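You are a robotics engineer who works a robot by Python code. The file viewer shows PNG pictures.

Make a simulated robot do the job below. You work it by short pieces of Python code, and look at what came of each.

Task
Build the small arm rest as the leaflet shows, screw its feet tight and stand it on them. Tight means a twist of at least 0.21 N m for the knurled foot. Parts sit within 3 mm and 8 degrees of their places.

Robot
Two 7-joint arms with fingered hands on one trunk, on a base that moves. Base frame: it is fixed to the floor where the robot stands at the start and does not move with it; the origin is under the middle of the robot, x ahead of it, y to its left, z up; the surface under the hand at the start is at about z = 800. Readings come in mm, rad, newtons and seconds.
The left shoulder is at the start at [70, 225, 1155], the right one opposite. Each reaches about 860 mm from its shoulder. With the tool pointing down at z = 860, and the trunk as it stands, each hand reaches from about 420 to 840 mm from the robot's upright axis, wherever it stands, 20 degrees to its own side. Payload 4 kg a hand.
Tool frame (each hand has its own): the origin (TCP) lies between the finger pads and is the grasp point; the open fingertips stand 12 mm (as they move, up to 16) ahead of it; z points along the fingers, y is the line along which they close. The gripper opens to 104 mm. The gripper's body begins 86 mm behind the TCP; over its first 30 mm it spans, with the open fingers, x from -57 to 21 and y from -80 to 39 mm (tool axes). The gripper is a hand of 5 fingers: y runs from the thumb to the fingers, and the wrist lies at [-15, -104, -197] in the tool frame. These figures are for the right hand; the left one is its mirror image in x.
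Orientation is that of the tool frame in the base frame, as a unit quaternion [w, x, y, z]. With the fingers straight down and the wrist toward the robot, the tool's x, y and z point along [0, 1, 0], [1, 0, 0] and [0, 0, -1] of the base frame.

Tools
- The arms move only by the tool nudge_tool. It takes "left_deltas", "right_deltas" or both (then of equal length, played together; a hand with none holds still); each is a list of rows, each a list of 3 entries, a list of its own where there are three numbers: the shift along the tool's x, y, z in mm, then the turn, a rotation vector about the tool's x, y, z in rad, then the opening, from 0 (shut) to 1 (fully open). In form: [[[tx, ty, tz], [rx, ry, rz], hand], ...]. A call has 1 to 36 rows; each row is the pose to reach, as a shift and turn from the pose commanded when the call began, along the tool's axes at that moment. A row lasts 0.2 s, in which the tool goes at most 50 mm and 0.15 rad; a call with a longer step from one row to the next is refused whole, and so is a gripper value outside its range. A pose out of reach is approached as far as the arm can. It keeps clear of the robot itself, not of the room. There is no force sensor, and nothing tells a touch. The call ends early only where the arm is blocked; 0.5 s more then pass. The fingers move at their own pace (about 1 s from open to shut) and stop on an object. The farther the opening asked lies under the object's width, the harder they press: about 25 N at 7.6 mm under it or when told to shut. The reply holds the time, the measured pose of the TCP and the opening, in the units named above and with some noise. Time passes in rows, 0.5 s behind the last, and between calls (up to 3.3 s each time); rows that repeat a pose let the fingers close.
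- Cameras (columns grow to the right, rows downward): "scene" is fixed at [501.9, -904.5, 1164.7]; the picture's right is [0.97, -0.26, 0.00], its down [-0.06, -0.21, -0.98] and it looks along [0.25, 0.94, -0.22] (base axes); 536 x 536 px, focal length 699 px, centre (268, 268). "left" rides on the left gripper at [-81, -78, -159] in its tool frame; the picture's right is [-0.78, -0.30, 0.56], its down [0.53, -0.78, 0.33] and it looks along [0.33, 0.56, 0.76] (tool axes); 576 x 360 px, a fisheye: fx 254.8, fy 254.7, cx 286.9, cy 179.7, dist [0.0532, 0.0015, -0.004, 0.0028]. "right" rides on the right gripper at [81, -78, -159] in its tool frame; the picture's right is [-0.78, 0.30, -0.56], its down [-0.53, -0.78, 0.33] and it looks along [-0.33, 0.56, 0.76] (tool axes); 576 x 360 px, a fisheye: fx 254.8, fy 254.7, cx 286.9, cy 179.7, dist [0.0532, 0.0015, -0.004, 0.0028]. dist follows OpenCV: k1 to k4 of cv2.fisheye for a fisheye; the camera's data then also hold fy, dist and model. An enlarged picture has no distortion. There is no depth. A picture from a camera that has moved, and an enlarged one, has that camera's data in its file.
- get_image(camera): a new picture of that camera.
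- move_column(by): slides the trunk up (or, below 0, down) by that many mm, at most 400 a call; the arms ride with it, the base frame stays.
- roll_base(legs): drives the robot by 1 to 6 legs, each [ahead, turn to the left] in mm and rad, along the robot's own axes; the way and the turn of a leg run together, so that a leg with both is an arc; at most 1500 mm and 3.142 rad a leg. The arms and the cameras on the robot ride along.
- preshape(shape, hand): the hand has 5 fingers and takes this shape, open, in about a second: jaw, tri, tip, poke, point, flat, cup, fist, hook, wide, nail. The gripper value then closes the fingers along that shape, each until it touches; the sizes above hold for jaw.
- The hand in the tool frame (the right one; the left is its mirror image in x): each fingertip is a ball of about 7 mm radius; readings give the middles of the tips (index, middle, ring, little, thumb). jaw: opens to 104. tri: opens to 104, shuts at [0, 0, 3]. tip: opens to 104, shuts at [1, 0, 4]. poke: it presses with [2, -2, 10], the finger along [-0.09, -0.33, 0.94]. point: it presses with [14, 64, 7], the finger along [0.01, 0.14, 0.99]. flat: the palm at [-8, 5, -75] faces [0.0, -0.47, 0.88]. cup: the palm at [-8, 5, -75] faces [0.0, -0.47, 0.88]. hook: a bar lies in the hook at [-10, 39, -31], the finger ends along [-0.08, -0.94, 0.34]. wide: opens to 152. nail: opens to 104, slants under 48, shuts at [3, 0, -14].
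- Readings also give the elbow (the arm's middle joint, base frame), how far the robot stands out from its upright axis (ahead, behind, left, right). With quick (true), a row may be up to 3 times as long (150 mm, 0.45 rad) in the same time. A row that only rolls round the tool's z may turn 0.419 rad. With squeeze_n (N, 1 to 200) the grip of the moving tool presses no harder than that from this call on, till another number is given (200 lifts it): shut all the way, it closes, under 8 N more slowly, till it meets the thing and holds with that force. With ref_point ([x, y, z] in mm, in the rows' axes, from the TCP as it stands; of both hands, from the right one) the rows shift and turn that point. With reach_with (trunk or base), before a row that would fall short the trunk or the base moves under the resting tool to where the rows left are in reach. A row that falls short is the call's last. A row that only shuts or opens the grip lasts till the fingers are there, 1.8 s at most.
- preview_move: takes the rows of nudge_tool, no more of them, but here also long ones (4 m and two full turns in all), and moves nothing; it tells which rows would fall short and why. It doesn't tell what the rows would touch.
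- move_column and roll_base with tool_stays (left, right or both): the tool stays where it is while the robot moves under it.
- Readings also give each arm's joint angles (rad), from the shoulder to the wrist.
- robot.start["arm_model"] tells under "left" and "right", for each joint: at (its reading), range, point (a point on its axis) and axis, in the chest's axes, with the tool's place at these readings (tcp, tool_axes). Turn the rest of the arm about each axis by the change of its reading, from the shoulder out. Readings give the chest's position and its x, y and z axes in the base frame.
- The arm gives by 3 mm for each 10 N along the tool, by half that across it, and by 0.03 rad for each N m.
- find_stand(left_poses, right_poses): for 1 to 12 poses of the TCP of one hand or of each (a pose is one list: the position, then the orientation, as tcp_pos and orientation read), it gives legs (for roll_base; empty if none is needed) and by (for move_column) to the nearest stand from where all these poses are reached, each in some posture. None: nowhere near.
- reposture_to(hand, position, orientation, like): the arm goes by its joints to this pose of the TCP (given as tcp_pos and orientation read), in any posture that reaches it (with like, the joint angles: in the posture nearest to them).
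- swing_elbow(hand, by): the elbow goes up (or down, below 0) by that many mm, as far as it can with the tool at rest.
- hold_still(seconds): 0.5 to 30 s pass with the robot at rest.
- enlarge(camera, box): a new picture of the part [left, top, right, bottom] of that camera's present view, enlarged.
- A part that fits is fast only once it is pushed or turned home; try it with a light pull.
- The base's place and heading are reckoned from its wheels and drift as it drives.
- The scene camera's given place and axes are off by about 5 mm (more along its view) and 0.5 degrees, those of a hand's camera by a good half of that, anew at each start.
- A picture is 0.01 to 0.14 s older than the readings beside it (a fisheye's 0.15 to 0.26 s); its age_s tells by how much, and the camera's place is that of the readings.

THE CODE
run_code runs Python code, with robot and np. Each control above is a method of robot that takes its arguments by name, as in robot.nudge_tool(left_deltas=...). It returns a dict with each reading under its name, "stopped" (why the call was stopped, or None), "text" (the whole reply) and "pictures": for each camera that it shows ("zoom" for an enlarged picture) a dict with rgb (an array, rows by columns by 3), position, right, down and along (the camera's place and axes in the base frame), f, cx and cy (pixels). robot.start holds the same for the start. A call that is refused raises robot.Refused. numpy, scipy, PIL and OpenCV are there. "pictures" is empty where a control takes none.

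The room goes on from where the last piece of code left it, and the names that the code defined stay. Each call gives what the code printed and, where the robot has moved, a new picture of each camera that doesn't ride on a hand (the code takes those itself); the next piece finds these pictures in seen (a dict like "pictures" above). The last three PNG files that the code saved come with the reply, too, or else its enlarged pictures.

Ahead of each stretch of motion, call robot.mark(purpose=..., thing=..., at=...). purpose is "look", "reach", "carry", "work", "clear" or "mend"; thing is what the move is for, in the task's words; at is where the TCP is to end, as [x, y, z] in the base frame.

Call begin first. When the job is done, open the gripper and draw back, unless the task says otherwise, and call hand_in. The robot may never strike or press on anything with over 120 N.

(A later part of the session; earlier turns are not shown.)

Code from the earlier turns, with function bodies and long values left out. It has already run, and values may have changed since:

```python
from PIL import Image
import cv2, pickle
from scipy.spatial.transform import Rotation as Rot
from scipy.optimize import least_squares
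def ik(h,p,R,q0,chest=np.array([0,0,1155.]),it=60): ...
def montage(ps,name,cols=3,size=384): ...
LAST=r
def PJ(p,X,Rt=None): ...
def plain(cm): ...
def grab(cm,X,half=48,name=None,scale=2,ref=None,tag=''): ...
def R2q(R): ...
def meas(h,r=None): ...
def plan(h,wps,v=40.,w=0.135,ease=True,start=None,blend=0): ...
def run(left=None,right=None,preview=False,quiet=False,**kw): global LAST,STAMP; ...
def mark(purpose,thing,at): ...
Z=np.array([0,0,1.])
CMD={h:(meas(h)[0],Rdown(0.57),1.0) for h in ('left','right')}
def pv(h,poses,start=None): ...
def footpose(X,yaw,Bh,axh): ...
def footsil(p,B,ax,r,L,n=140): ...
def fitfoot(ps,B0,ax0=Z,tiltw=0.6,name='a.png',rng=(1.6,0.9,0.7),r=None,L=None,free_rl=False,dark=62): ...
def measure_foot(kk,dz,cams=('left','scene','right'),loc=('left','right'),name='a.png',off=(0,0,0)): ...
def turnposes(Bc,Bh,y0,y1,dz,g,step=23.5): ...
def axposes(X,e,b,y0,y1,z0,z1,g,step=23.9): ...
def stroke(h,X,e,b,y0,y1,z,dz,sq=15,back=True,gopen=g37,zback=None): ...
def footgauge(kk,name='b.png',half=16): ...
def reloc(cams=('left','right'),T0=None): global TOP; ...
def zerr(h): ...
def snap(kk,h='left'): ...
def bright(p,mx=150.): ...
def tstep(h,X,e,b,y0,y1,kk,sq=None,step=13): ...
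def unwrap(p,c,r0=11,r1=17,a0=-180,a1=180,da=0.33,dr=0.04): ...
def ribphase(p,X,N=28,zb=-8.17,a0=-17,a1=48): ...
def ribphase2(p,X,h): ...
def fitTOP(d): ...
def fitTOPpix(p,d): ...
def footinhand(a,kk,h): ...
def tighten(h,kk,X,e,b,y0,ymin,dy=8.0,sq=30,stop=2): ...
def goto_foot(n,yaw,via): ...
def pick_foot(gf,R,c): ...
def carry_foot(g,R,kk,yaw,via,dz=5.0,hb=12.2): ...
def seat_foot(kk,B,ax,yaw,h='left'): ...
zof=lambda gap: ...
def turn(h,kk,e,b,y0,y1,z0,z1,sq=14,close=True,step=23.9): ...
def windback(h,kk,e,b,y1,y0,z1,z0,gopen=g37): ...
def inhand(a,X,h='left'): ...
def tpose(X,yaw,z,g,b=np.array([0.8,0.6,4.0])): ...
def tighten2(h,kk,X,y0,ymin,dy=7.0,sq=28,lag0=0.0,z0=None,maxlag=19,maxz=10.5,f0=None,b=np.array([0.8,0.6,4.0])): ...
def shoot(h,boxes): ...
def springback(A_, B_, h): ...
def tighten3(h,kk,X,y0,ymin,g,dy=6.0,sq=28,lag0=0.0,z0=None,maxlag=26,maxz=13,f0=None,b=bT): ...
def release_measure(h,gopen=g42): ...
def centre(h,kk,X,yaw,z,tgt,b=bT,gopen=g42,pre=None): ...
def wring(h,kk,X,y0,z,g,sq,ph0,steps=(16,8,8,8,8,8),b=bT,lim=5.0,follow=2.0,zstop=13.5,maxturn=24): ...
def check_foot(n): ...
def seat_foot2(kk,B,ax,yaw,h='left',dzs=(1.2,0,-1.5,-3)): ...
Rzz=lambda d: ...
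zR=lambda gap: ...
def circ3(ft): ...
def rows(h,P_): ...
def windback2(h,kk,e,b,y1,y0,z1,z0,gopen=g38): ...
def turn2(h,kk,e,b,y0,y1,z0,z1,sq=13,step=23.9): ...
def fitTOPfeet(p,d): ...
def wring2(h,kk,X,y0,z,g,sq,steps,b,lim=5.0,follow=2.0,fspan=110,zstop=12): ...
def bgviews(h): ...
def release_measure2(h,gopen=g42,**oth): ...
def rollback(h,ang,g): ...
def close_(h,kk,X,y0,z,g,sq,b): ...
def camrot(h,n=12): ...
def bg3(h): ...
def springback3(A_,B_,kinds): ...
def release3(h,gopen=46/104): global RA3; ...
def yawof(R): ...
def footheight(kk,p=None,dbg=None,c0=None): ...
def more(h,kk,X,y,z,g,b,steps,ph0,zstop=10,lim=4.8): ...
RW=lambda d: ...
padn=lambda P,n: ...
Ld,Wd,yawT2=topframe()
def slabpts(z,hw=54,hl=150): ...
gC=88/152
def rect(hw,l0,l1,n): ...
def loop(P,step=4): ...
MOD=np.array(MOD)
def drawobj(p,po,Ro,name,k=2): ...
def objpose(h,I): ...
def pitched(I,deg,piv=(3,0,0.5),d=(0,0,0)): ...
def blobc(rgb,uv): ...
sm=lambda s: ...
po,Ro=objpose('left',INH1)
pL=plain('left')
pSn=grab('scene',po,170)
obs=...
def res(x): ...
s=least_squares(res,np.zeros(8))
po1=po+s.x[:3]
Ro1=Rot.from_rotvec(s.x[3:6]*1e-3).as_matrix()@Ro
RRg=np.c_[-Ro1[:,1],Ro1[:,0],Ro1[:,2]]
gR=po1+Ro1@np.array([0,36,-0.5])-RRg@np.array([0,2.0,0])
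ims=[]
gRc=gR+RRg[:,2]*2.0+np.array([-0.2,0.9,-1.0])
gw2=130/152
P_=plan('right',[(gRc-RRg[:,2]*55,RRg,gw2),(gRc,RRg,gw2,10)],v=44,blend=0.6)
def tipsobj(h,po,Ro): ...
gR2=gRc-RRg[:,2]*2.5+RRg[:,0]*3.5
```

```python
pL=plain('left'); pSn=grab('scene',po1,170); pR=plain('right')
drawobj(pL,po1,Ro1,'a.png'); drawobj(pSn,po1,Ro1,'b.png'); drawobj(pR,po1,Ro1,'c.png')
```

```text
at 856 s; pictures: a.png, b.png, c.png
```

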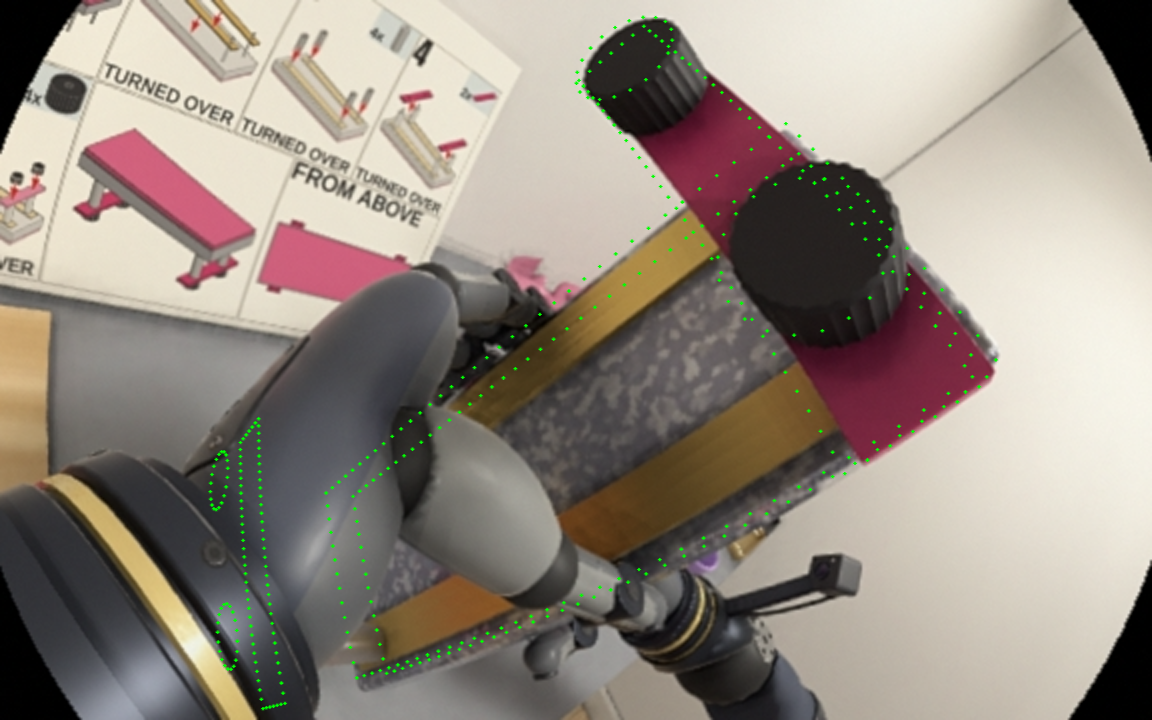

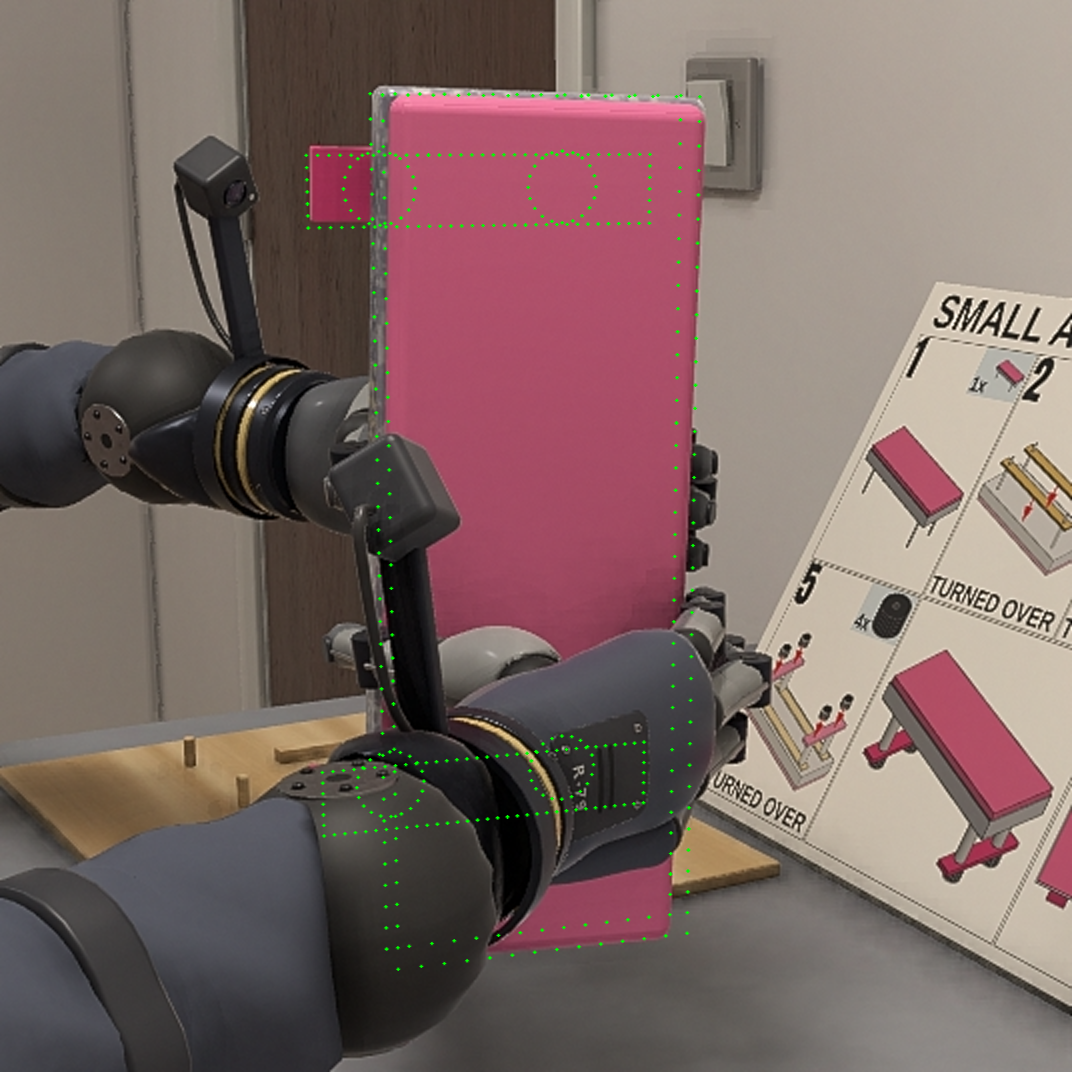

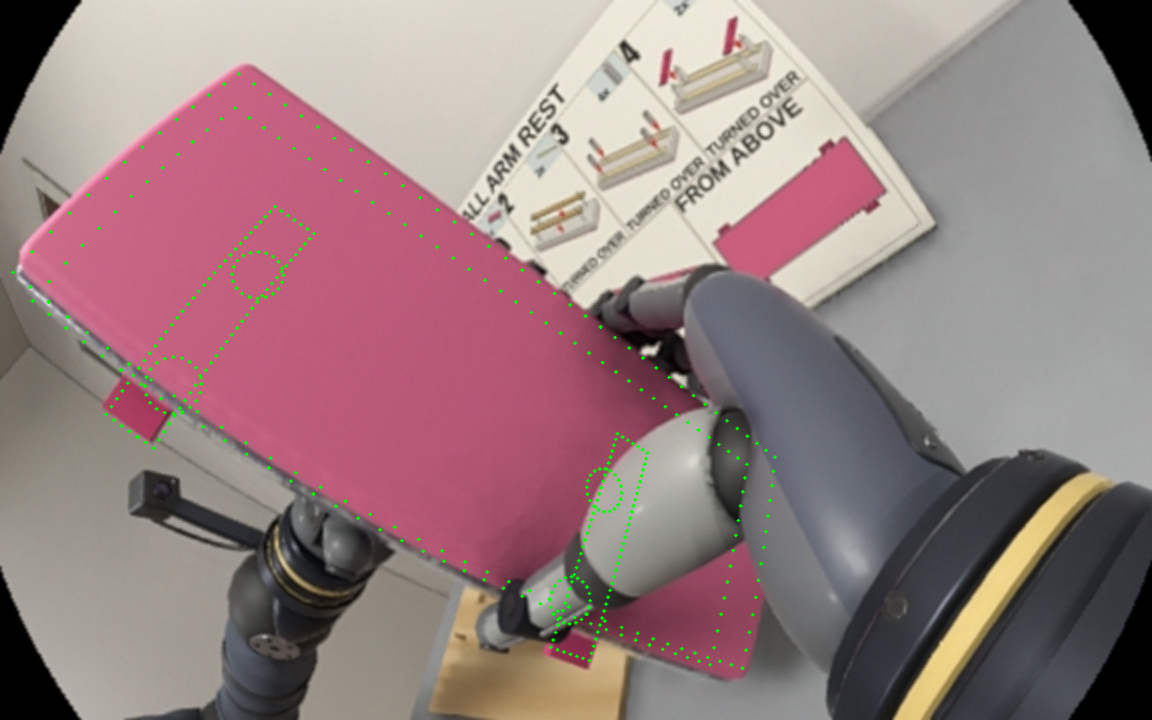

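```python
tp,tR=meas('right')[:2]; tips=np.array([tp+tR@np.array(t) for t in LAST['right_fingertips']])
ims=[]
for c,X_,hf in (('left',tips[4]-tR[:,2]*6,22),('scene',tips[4]-tR[:,2]*8,22),('right',tips[4]-tR[:,2]*10,26),('right',(tips[0]+tips[2])/2-tR[:,2]*14,34)):
    p=grab(c,X_,hf); ims.append((255*np.clip(p['rgb']/200.,0,1)**0.7).astype(np.uint8))
montage(ims,'a.png',2,576)
```

```text
at 856 s; pictures: a.png
```

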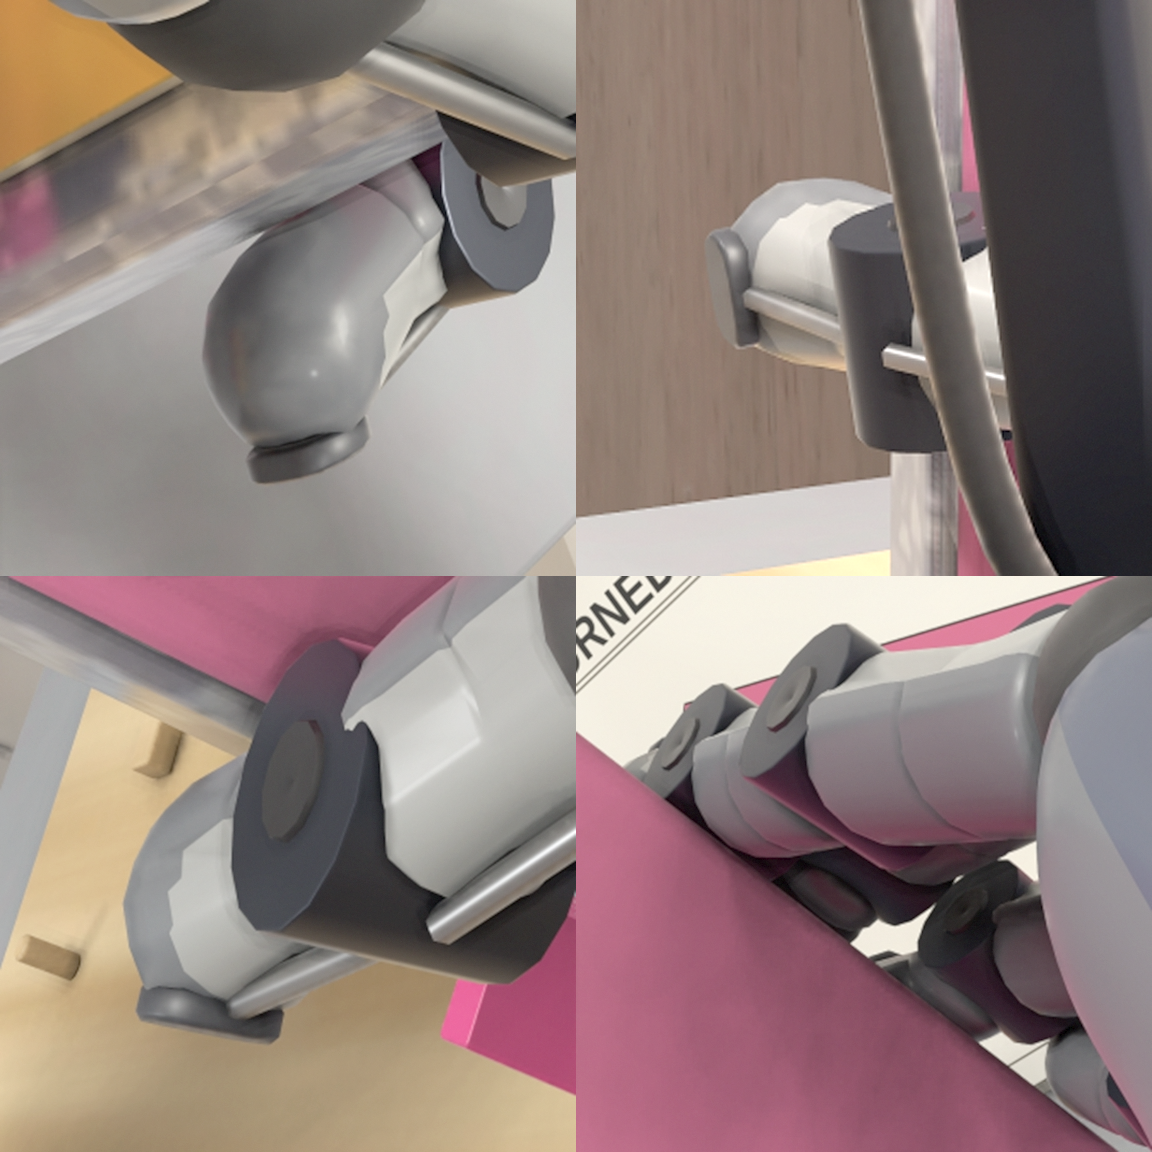

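```python
refR=plain('right')['rgb'].copy()
pc,Rc,_=CMD['left']
mark('clear','arm rest',pc+Ld*200)
run(left=[(pc,Rc,122/152)]*3)
print(LAST['right_fingertips'],LAST['right_grip_width'],np.round(meas('right')[0]-CMD['right'][0],1),LAST['left_fingertips'])
now=plain('right')['rgb']
im=np.dstack([cv2.cvtColor(refR,cv2.COLOR_RGB2GRAY),cv2.cvtColor(now,cv2.COLOR_RGB2GRAY),cv2.cvtColor(now,cv2.COLOR_RGB2GRAY)])
Image.fromarray(im).resize((1152,720),Image.LANCZOS).save('a.png')
drawobj(plain('left'),po1,Ro1,'b.png'); print(LAST['time_s'])
```

```text
left tcp [ 648.2 -159.9 1031.4] err [-1.8  0.1  1.4] rot err mrad [-9.6  -7.08  5.16] grip 126.7 elbow [333.3, 268.5, 998.9] chest z 1235.3 t 857.4
[[6.3, 57.0, 2.1], [-11.1, 58.3, 3.7], [-28.0, 54.0, 1.6], [-43.5, 58.0, -20.3], [-0.1, -59.7, 2.6]] 100.1 [-0.8 -3.3 -0.5] [[-7.0, 72.9, -8.0], [10.9, 64.1, 1.4], [28.0, 66.1, -2.4], [43.0, 63.6, -23.2], [0.3, -67.0, -4.0]]
857.4
at 857 s; pictures: scene, a.png, b.png
```

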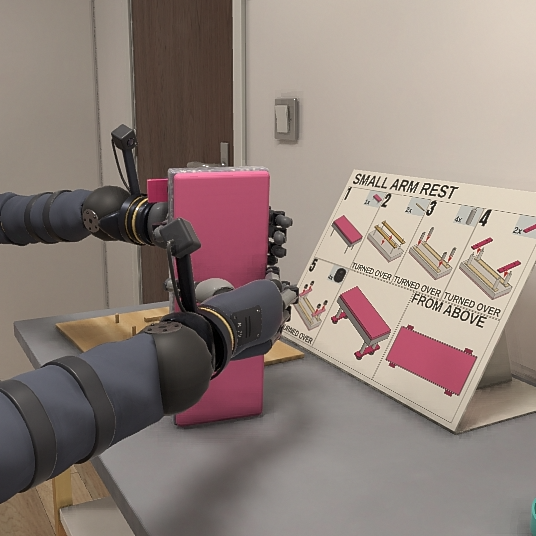

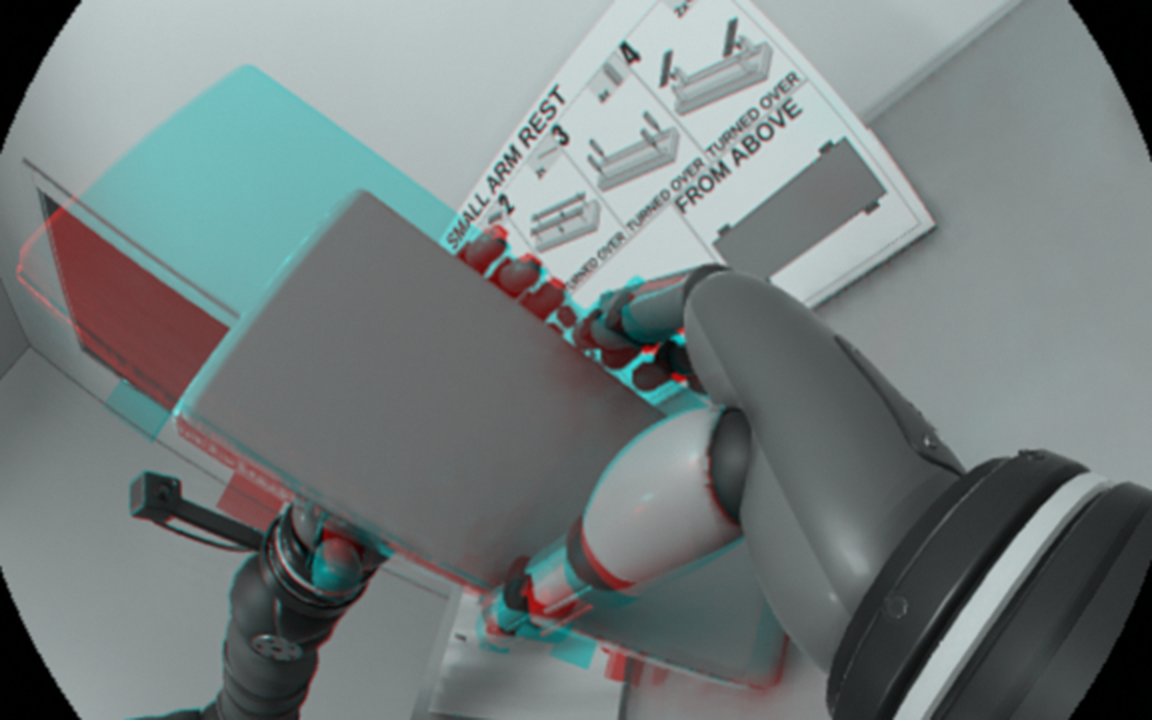

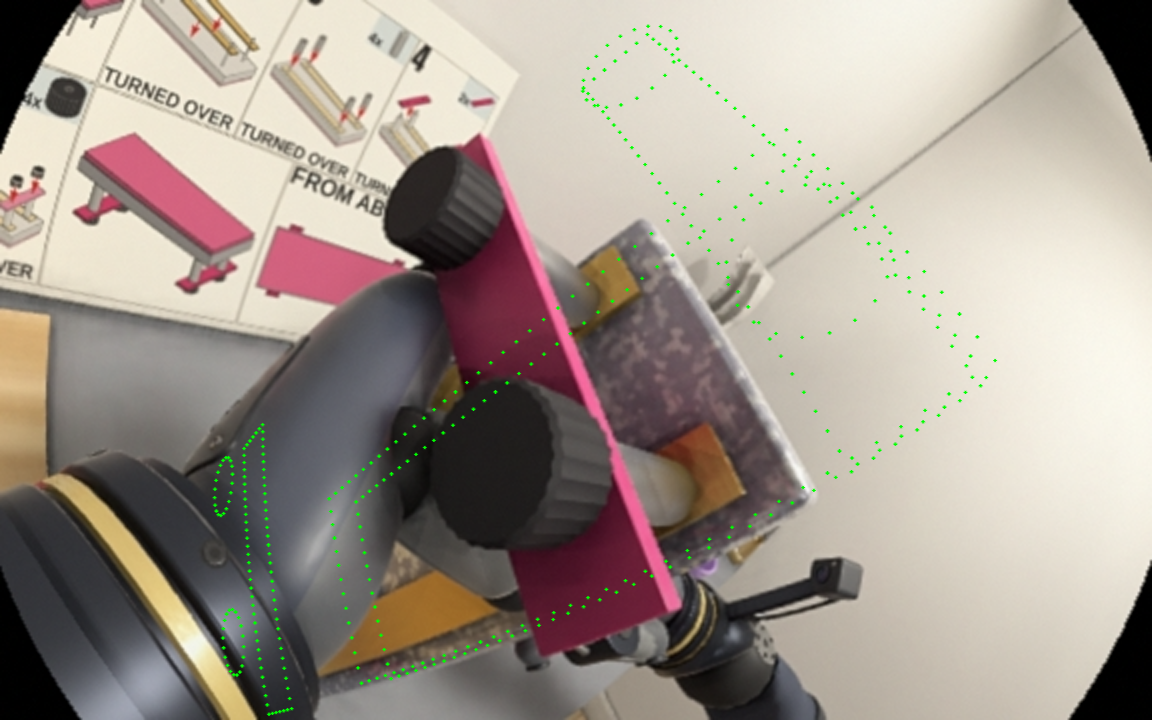

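```python
pL=plain('left'); pSn=grab('scene',po1-Z*55,170); pR=plain('right')
obs=[(pL,(-64.3,-102,71),(541,655),1),(pL,(-64.3,-127.4,71),(671,611),1),(pL,(64.3,-127.4,71),(477,135),1),(pL,(-64.3,-127.4,65),(681,607),1),(pL,(-34.9,-114.7,86.6),(488,468),0.5),(pL,(34.9,-114.7,86.6),(418,206),0.5)]
def fitobj(obs,po,Ro,extra=None,pw=0.01,camsig=0.7):
    def res(x):
        R_=Rot.from_rotvec(x[3:6]*1e-3).as_matrix()@Ro; o=[]
        for p,m,uv,w in obs:
            X_=po+x[:3]+R_@np.array(m,float); sc=p['f']/np.linalg.norm(X_-p['position']); d=(PJ(p,X_)-np.array(uv)/2)/sc
            if p is pL: d=d+x[6:8]+np.array([0.9,-0.1])
            if p is pR: d=d+x[8:10]
            o+=list(w*d)
        if extra: o+=list(extra(po+x[:3],R_))
        return np.r_[o,x[:3]*pw,x[3:6]*pw*0.1,x[6:10]*camsig]
    s=least_squares(res,np.zeros(10)); print(np.round(s.x,1),np.round(s.fun[:-10],1))
    return po+s.x[:3],Rot.from_rotvec(s.x[3:6]*1e-3).as_matrix()@Ro
po2,Ro2=fitobj(obs,po1-Z*58,Ro1); print(po2,np.round(Ro2,3))
drawobj(pL,po2,Ro2,'a.png'); drawobj(pSn,po2,Ro2,'b.png'); drawobj(pR,po2,Ro2,'c.png')
print(tipsobj('right',po2,Ro2)); print(tipsobj('left',po2,Ro2))
```

```text
[ -6.   21.6  -2.1  34.8 -13.2  17.2   0.1   0.    0.    0. ] [ 0.5  0.3 -0.6  0.1 -0.1  0.3  0.1 -0.2 -0.1  0.2  0.2 -1. ]
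[ 644.49 -141.48  951.23] [[ 0.99  0.01 -0.1 ]
 [ 0.1   0.05  0.99]
 [ 0.01 -1.    0.05]]
[[ 57.8 -32.8 -22.1]
 [ 58.9 -15.3 -21.2]
 [ 54.3   1.4 -23.8]
 [ 57.7  16.2 -46.3]
 [-58.9 -27.9 -19.5]]
[[ 76.1 -87.7 -10.7]
 [ 66.7 -69.8 -19.5]
 [ 68.9 -52.7 -15.7]
 [ 67.5 -37.9   5.3]
 [-63.8 -81.1  -6.6]]
at 857 s; pictures: a.png, b.png, c.png
```

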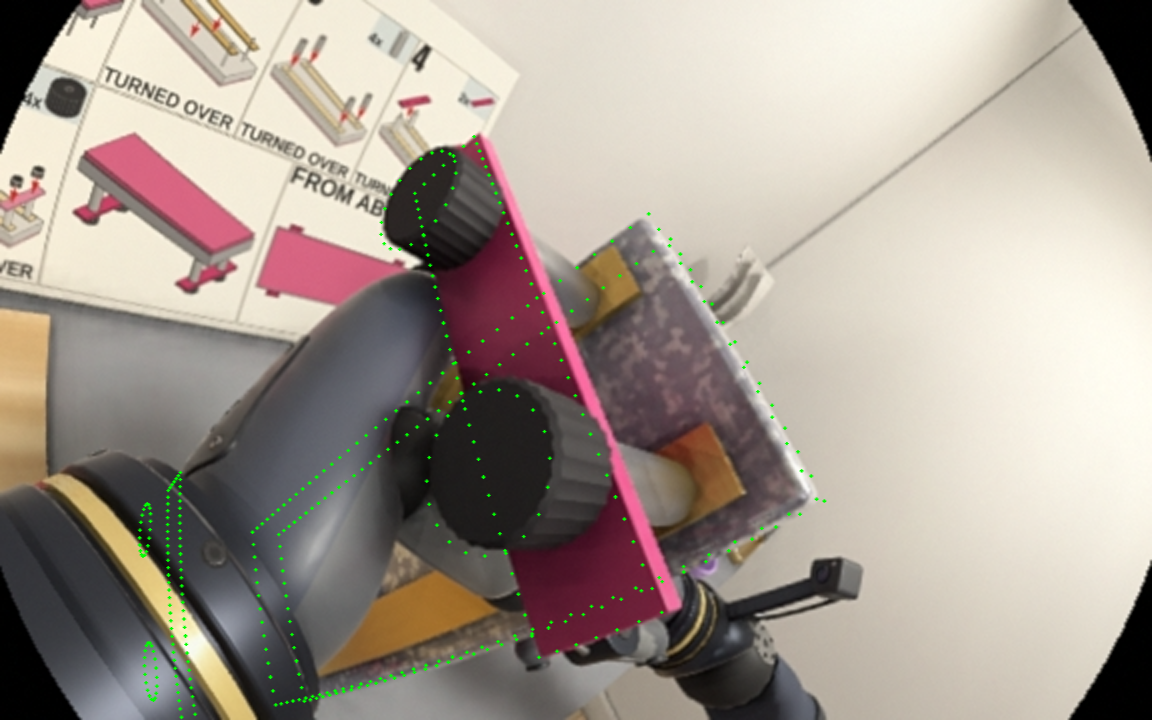

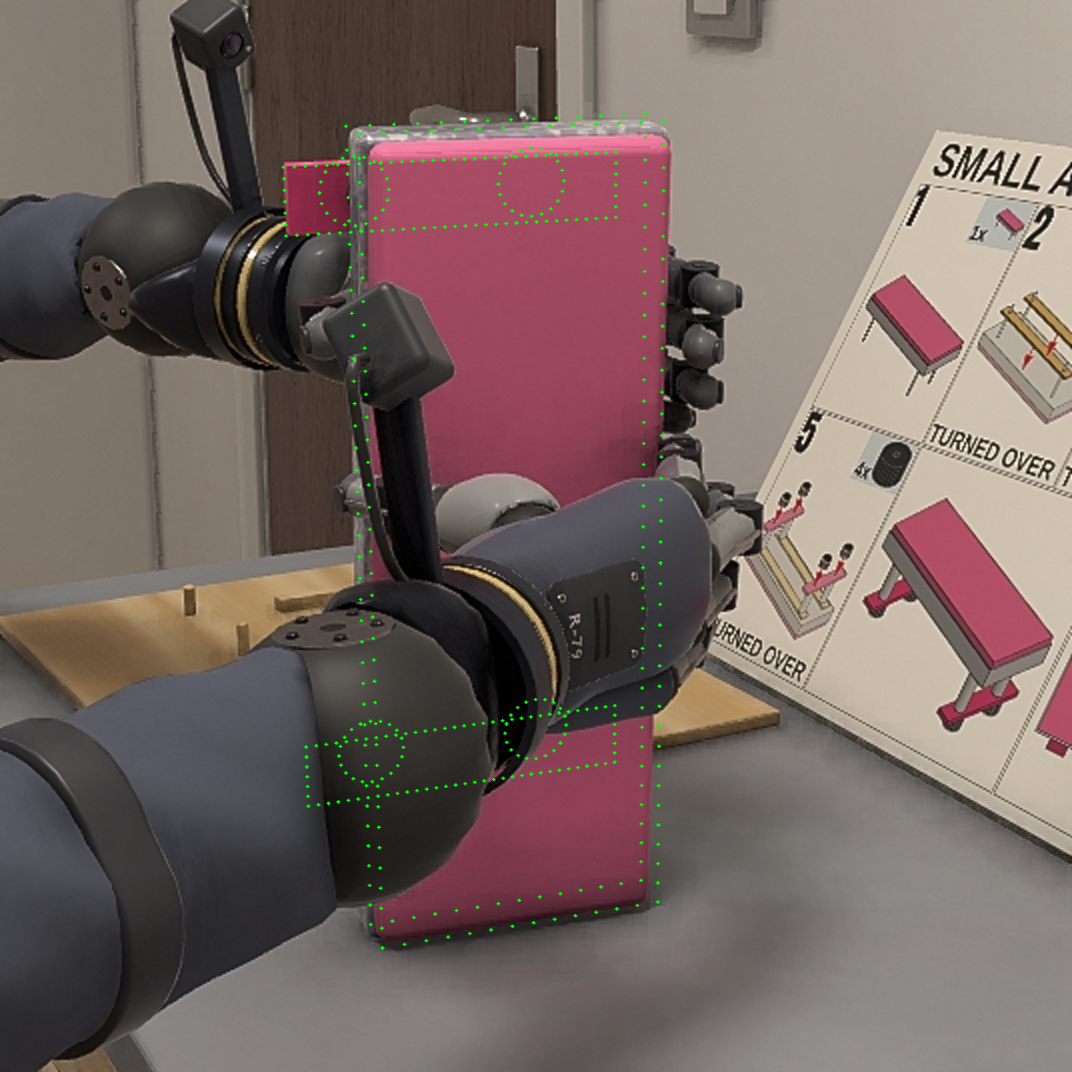

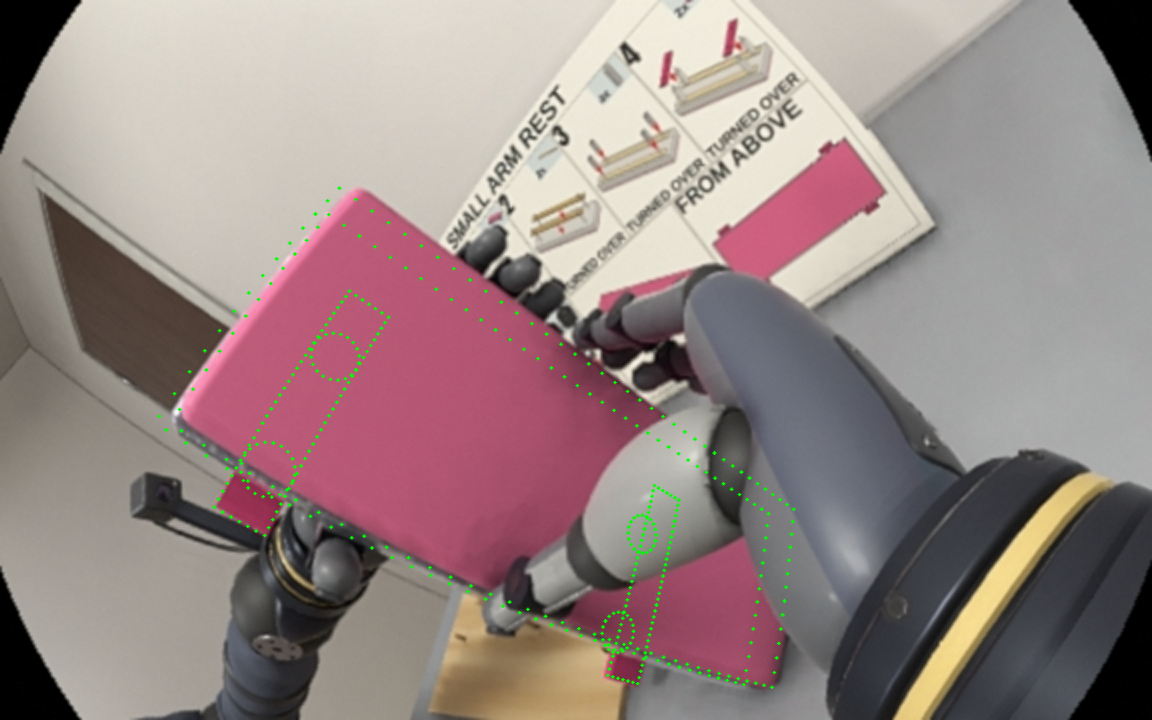

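```python
W2=Ro2[:,0].copy(); W2[2]=0; W2/=np.linalg.norm(W2); RW2=lambda d:Rot.from_rotvec(W2*np.radians(d)).as_matrix()
lean0=np.degrees(np.arcsin(Ro2[2,2])); print('lean',lean0)
piv=po2+Ro2@np.array([0,149,7.]); dth=-(15.4+lean0)
po3=piv+RW2(dth)@(po2-piv); Ro3=RW2(dth)@Ro2; print(po3,np.round(Ro3,3)); pts=po3+MOD@Ro3.T; print(pts.min(0),pts.max(0))
pc,Rc,g=CMD['left']
ARC=[(piv+RW2(dth*sm(i/10))@(pc-piv),RW2(dth*sm(i/10))@Rc,g) for i in range(1,11)]
r=robot.preview_move(left_deltas=rows('left',ARC)); print(r['text'].split('\n')[0][:300])
# front pinch: z along +w, y along +n
Rp=np.c_[np.cross(Ro3[:,2],Ro3[:,0]),Ro3[:,2],Ro3[:,0]]; gp=po3+Ro3@np.array([-18,0,-4.]); print(gp,np.round(Rp,2))
Rf=RW2(-74.6)@Rp; gf_=np.array([660,-200,893.]); print(np.round(Rf,2))
chest=np.array(LAST['chest position'],float)
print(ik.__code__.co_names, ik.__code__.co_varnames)
for h in ('left','right'):
    print(h,robot.find_stand(**{h+'_poses':[list(map(float,p_))+list(map(float,R2q(R_))) for p_,R_ in ((gp-Rp[:,2]*90,Rp),(gp,Rp),(gf_,Rf),(gf_-Rf[:,2]*80,Rf))]})['text'][:300])
```

```text
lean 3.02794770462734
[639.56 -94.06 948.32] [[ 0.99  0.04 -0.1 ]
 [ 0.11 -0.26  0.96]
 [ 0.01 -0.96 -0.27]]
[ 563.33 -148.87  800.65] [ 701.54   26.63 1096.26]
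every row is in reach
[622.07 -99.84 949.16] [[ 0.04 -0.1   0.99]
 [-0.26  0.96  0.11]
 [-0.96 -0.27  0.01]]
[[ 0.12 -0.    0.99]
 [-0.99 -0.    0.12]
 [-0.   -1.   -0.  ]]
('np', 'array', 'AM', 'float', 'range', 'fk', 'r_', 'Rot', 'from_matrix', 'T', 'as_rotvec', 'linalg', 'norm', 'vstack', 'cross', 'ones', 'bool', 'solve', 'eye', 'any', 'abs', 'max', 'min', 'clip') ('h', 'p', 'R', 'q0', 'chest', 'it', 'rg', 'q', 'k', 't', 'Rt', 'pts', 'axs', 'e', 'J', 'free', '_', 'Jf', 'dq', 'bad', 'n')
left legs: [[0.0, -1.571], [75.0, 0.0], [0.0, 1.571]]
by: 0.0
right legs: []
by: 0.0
at 857 s; pictures: scene
```

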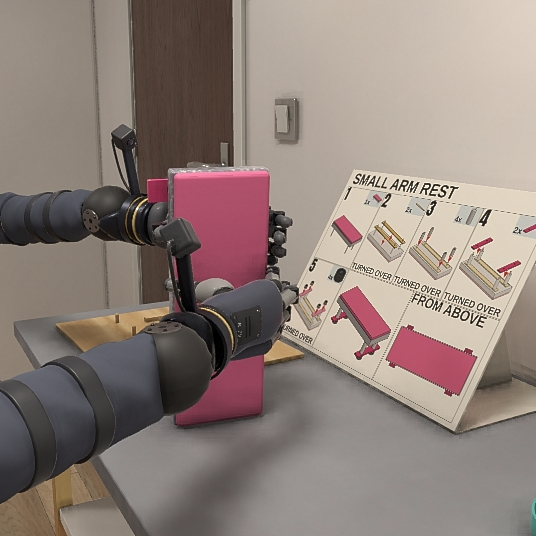

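```python
pcR,RcR,_=CMD['right']
def rollpath(p0,R0,p1,R1,sign,n=8):
    rv=Rot.from_matrix(R1@R0.T).as_rotvec(); a=np.linalg.norm(rv); u=rv/a
    if (u@np.array([1,1,0]))*sign<0: rv=-u*(2*np.pi-a)
    return [(p0+(p1-p0)*i/n,Rot.from_rotvec(rv*i/n).as_matrix()@R0) for i in range(1,n+1)],np.degrees(np.linalg.norm(rv))
back=pcR-RcR[:,2]*70+np.array([-20,0,10]); pre=gp-Rp[:,2]*75
for sg in (1,-1):
    P_,ang=rollpath(back,RcR,pre,Rp,sg)
    print(sg,ang); pv('right',[(back,RcR)]+P_+[(gp,Rp),(gp+Z*25,Rp)]+[((gp+Z*25)*(1-f)+(gf_+Z*30)*f,RW2(-74.6*f)@Rp) for f in (0.33,0.66,1)]+[(gf_,Rf),(gf_-Rf[:,2]*80,Rf)])
print(LAST['right_joint angles'])
```

```text
1 167.5995948491331
right hand would fall short: row 13, 14, 15, 16 (row 13: joint 5 at its end (1 is at the shoulder); short by 39.0 mm and 0.489 rad; another posture of the arm reaches the last pose; with reach_with the robot looks for a place from which the rows are in reach)
-1 192.40040515086687
every row is in reach
[0.253, 0.581, -0.656, 1.766, 2.122, -0.347, 0.077]
at 857 s; pictures: scene
```

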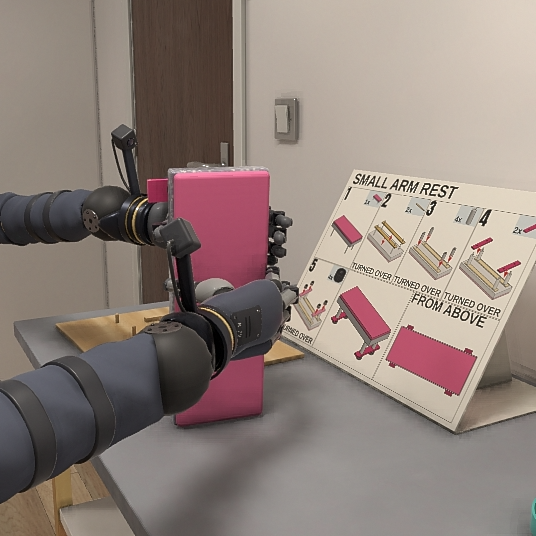

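```python
mark('mend','arm rest',ARC[-1][0])
run(left=ARC+[ARC[-1]]*2)
print(LAST['left_fingertips'],LAST['right_fingertips'],np.round(meas('right')[0]-CMD['right'][0],1))
pL=plain('left'); pSn=grab('scene',po3,170); pR=plain('right')
drawobj(pL,po3,Ro3,'a.png'); drawobj(pSn,po3,Ro3,'b.png'); drawobj(pR,po3,Ro3,'c.png')
```

```text
left tcp [ 638.8  -87.5 1030.5] err [-3.6  -0.65  1.45] rot err mrad [-1.92  2.05  0.89] grip 124.9 elbow [308.2, 309.0, 1028.1] chest z 1234.1 t 860.2
[[-5.5, 67.1, -3.8], [11.1, 67.9, -1.2], [27.5, 68.8, -4.7], [44.0, 66.4, -25.7], [-0.3, -68.9, -5.3]] [[6.3, 48.2, 5.2], [-10.6, 49.8, 3.6], [-27.8, 52.2, 0.3], [-42.7, 47.6, -15.3], [0.4, -50.7, 4.7]] [-1.2 -0.5 -1.1]
at 860 s; pictures: scene, a.png, b.png, c.png
```

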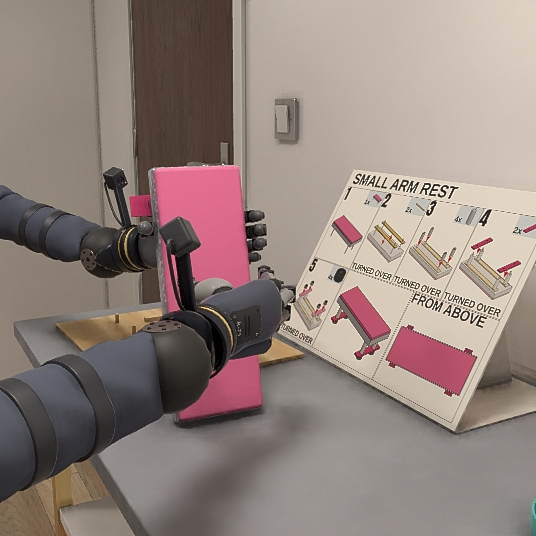

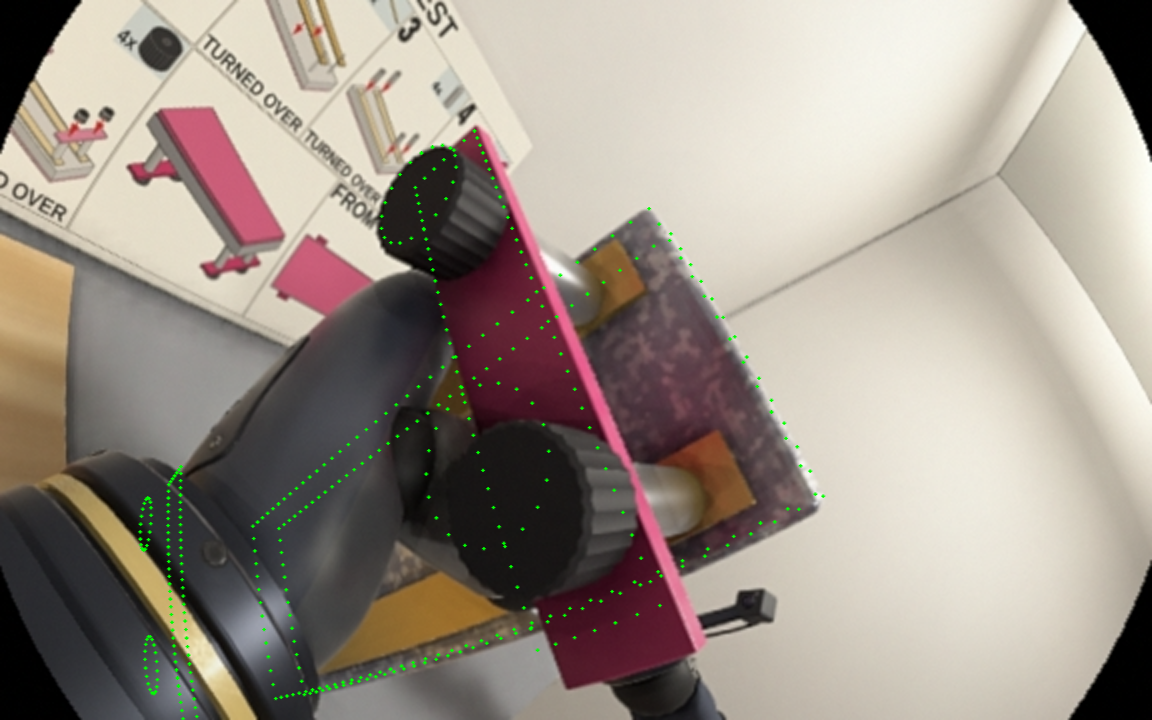

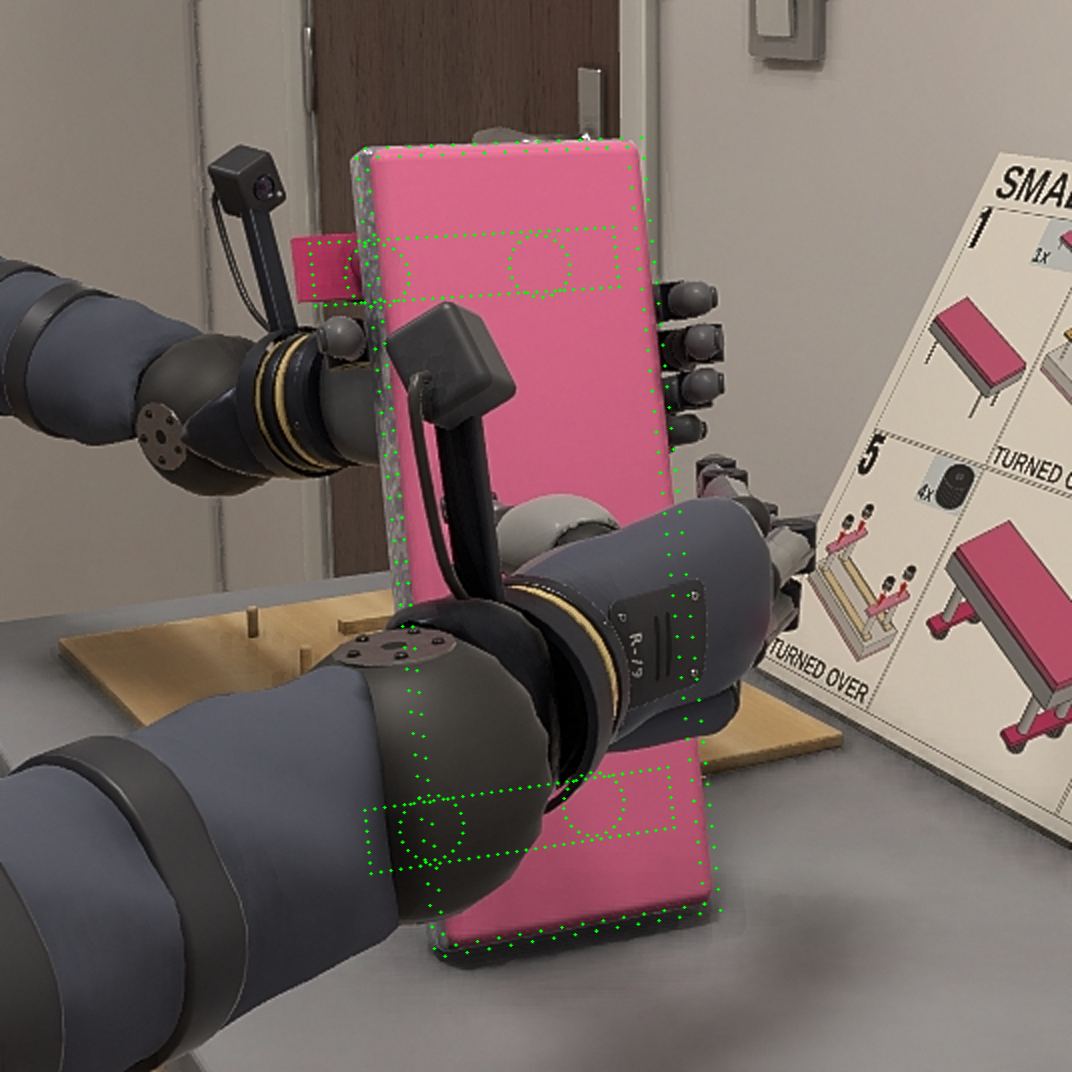

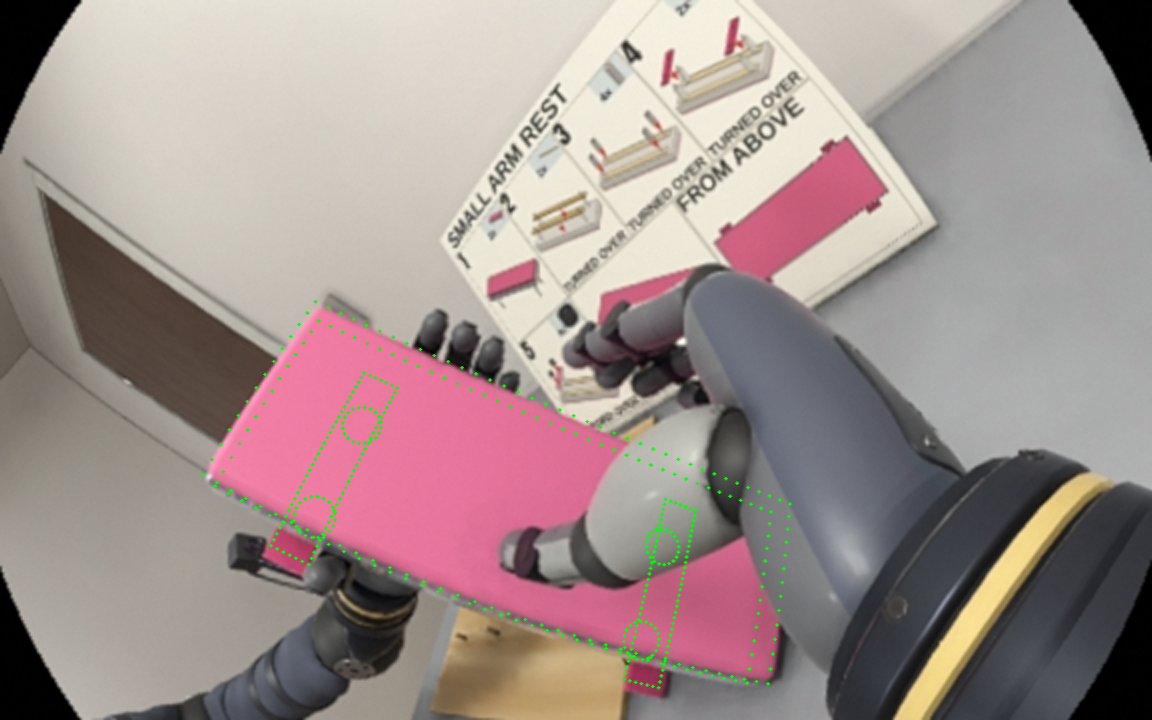

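```python
obs=[(pL,(-64.3,-102,71),(566,688),1),(pL,(-64.3,-127.4,71),(697,652),1),(pL,(64.3,-127.4,71),(474,128),1),(pL,(-64.3,-127.4,65),(706,645),1),(pL,(-34.9,-114.7,86.6),(517,513),0.5),(pL,(34.9,-114.7,86.6),(421,205),0.5),
     (pSn,(-64.3,-127.4,71),(291,238),1),(pSn,(-64.3,-102,71),(298,303),1),(pR,(-64.3,102,71),(626,690),0.5),(pR,(-64.3,127.4,71),(668,697),0.5)]
def sil(po_,R_):
    o=[]
    for m,u in (((54,-130,-10),641),((54,130,-10),708),((-54,130,9),426)):
        X_=po_+R_@np.array(m,float); o.append(0.7*(PJ(pSn,X_)[0]-u/2)/(pSn['f']/np.linalg.norm(X_-pSn['position'])))
    return o
po4,Ro4=fitobj(obs,po3,Ro3,extra=sil); print(po4,np.round(Ro4,3),'lean',np.degrees(np.arcsin(-Ro4[2,2])))
for m in ((-51,149,9),(51,149,9),(-34.9,128.3,86),(34.9,128.3,86)): print(np.round(po4+Ro4@np.array(m,float),1))
print(tipsobj('left',po4,Ro4)); print(tipsobj('right',po4,Ro4))
pz=grab('scene',po4+Ro4@np.array([-20,135,50.]),60); drawobj(pz,po4,Ro4,'a.png'); drawobj(pSn,po4,Ro4,'b.png')
pz=grab('right',po4+Ro4@np.array([-50,130,60.]),50); drawobj(pz,po4,Ro4,'c.png')
```

```text
[ -2.5  -0.7   3.9 -31.5   9.6  60.6   0.2   1.    1.6   0.1] [ 0.8 -0.  -0.2 -0.4 -0.4  0.8  0.4 -1.1 -0.7  0.2 -0.6  0.2 -0.   0.9 -0.1 -0.2  0.2 -0.3 -1.7  0.2 -1.8  1.   0.1]
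[637.01 -94.72 952.21] [[ 0.99  0.05 -0.16]
 [ 0.17 -0.29  0.94]
 [-0.   -0.96 -0.29]] lean 17.11183565704867
[ 592.5 -138.   807.2]
[ 693.  -120.9  807.1]
[595.  -56.8 804.3]
[663.8 -45.1 804.2]
[[ 70.  -81.2 -21.3]
 [ 70.2 -64.5 -23.2]
 [ 71.3 -48.2 -19.1]
 [ 71.3 -32.7   2.8]
 [-64.8 -78.7  -2.8]]
[[ 46.8  -9.4 -74.2]
 [ 48.3   7.2 -70.6]
 [ 50.4  24.6 -68.6]
 [ 44.5  43.5 -78.4]
 [-51.8  -6.2 -65. ]]
at 860 s; pictures: a.png, b.png, c.png
```

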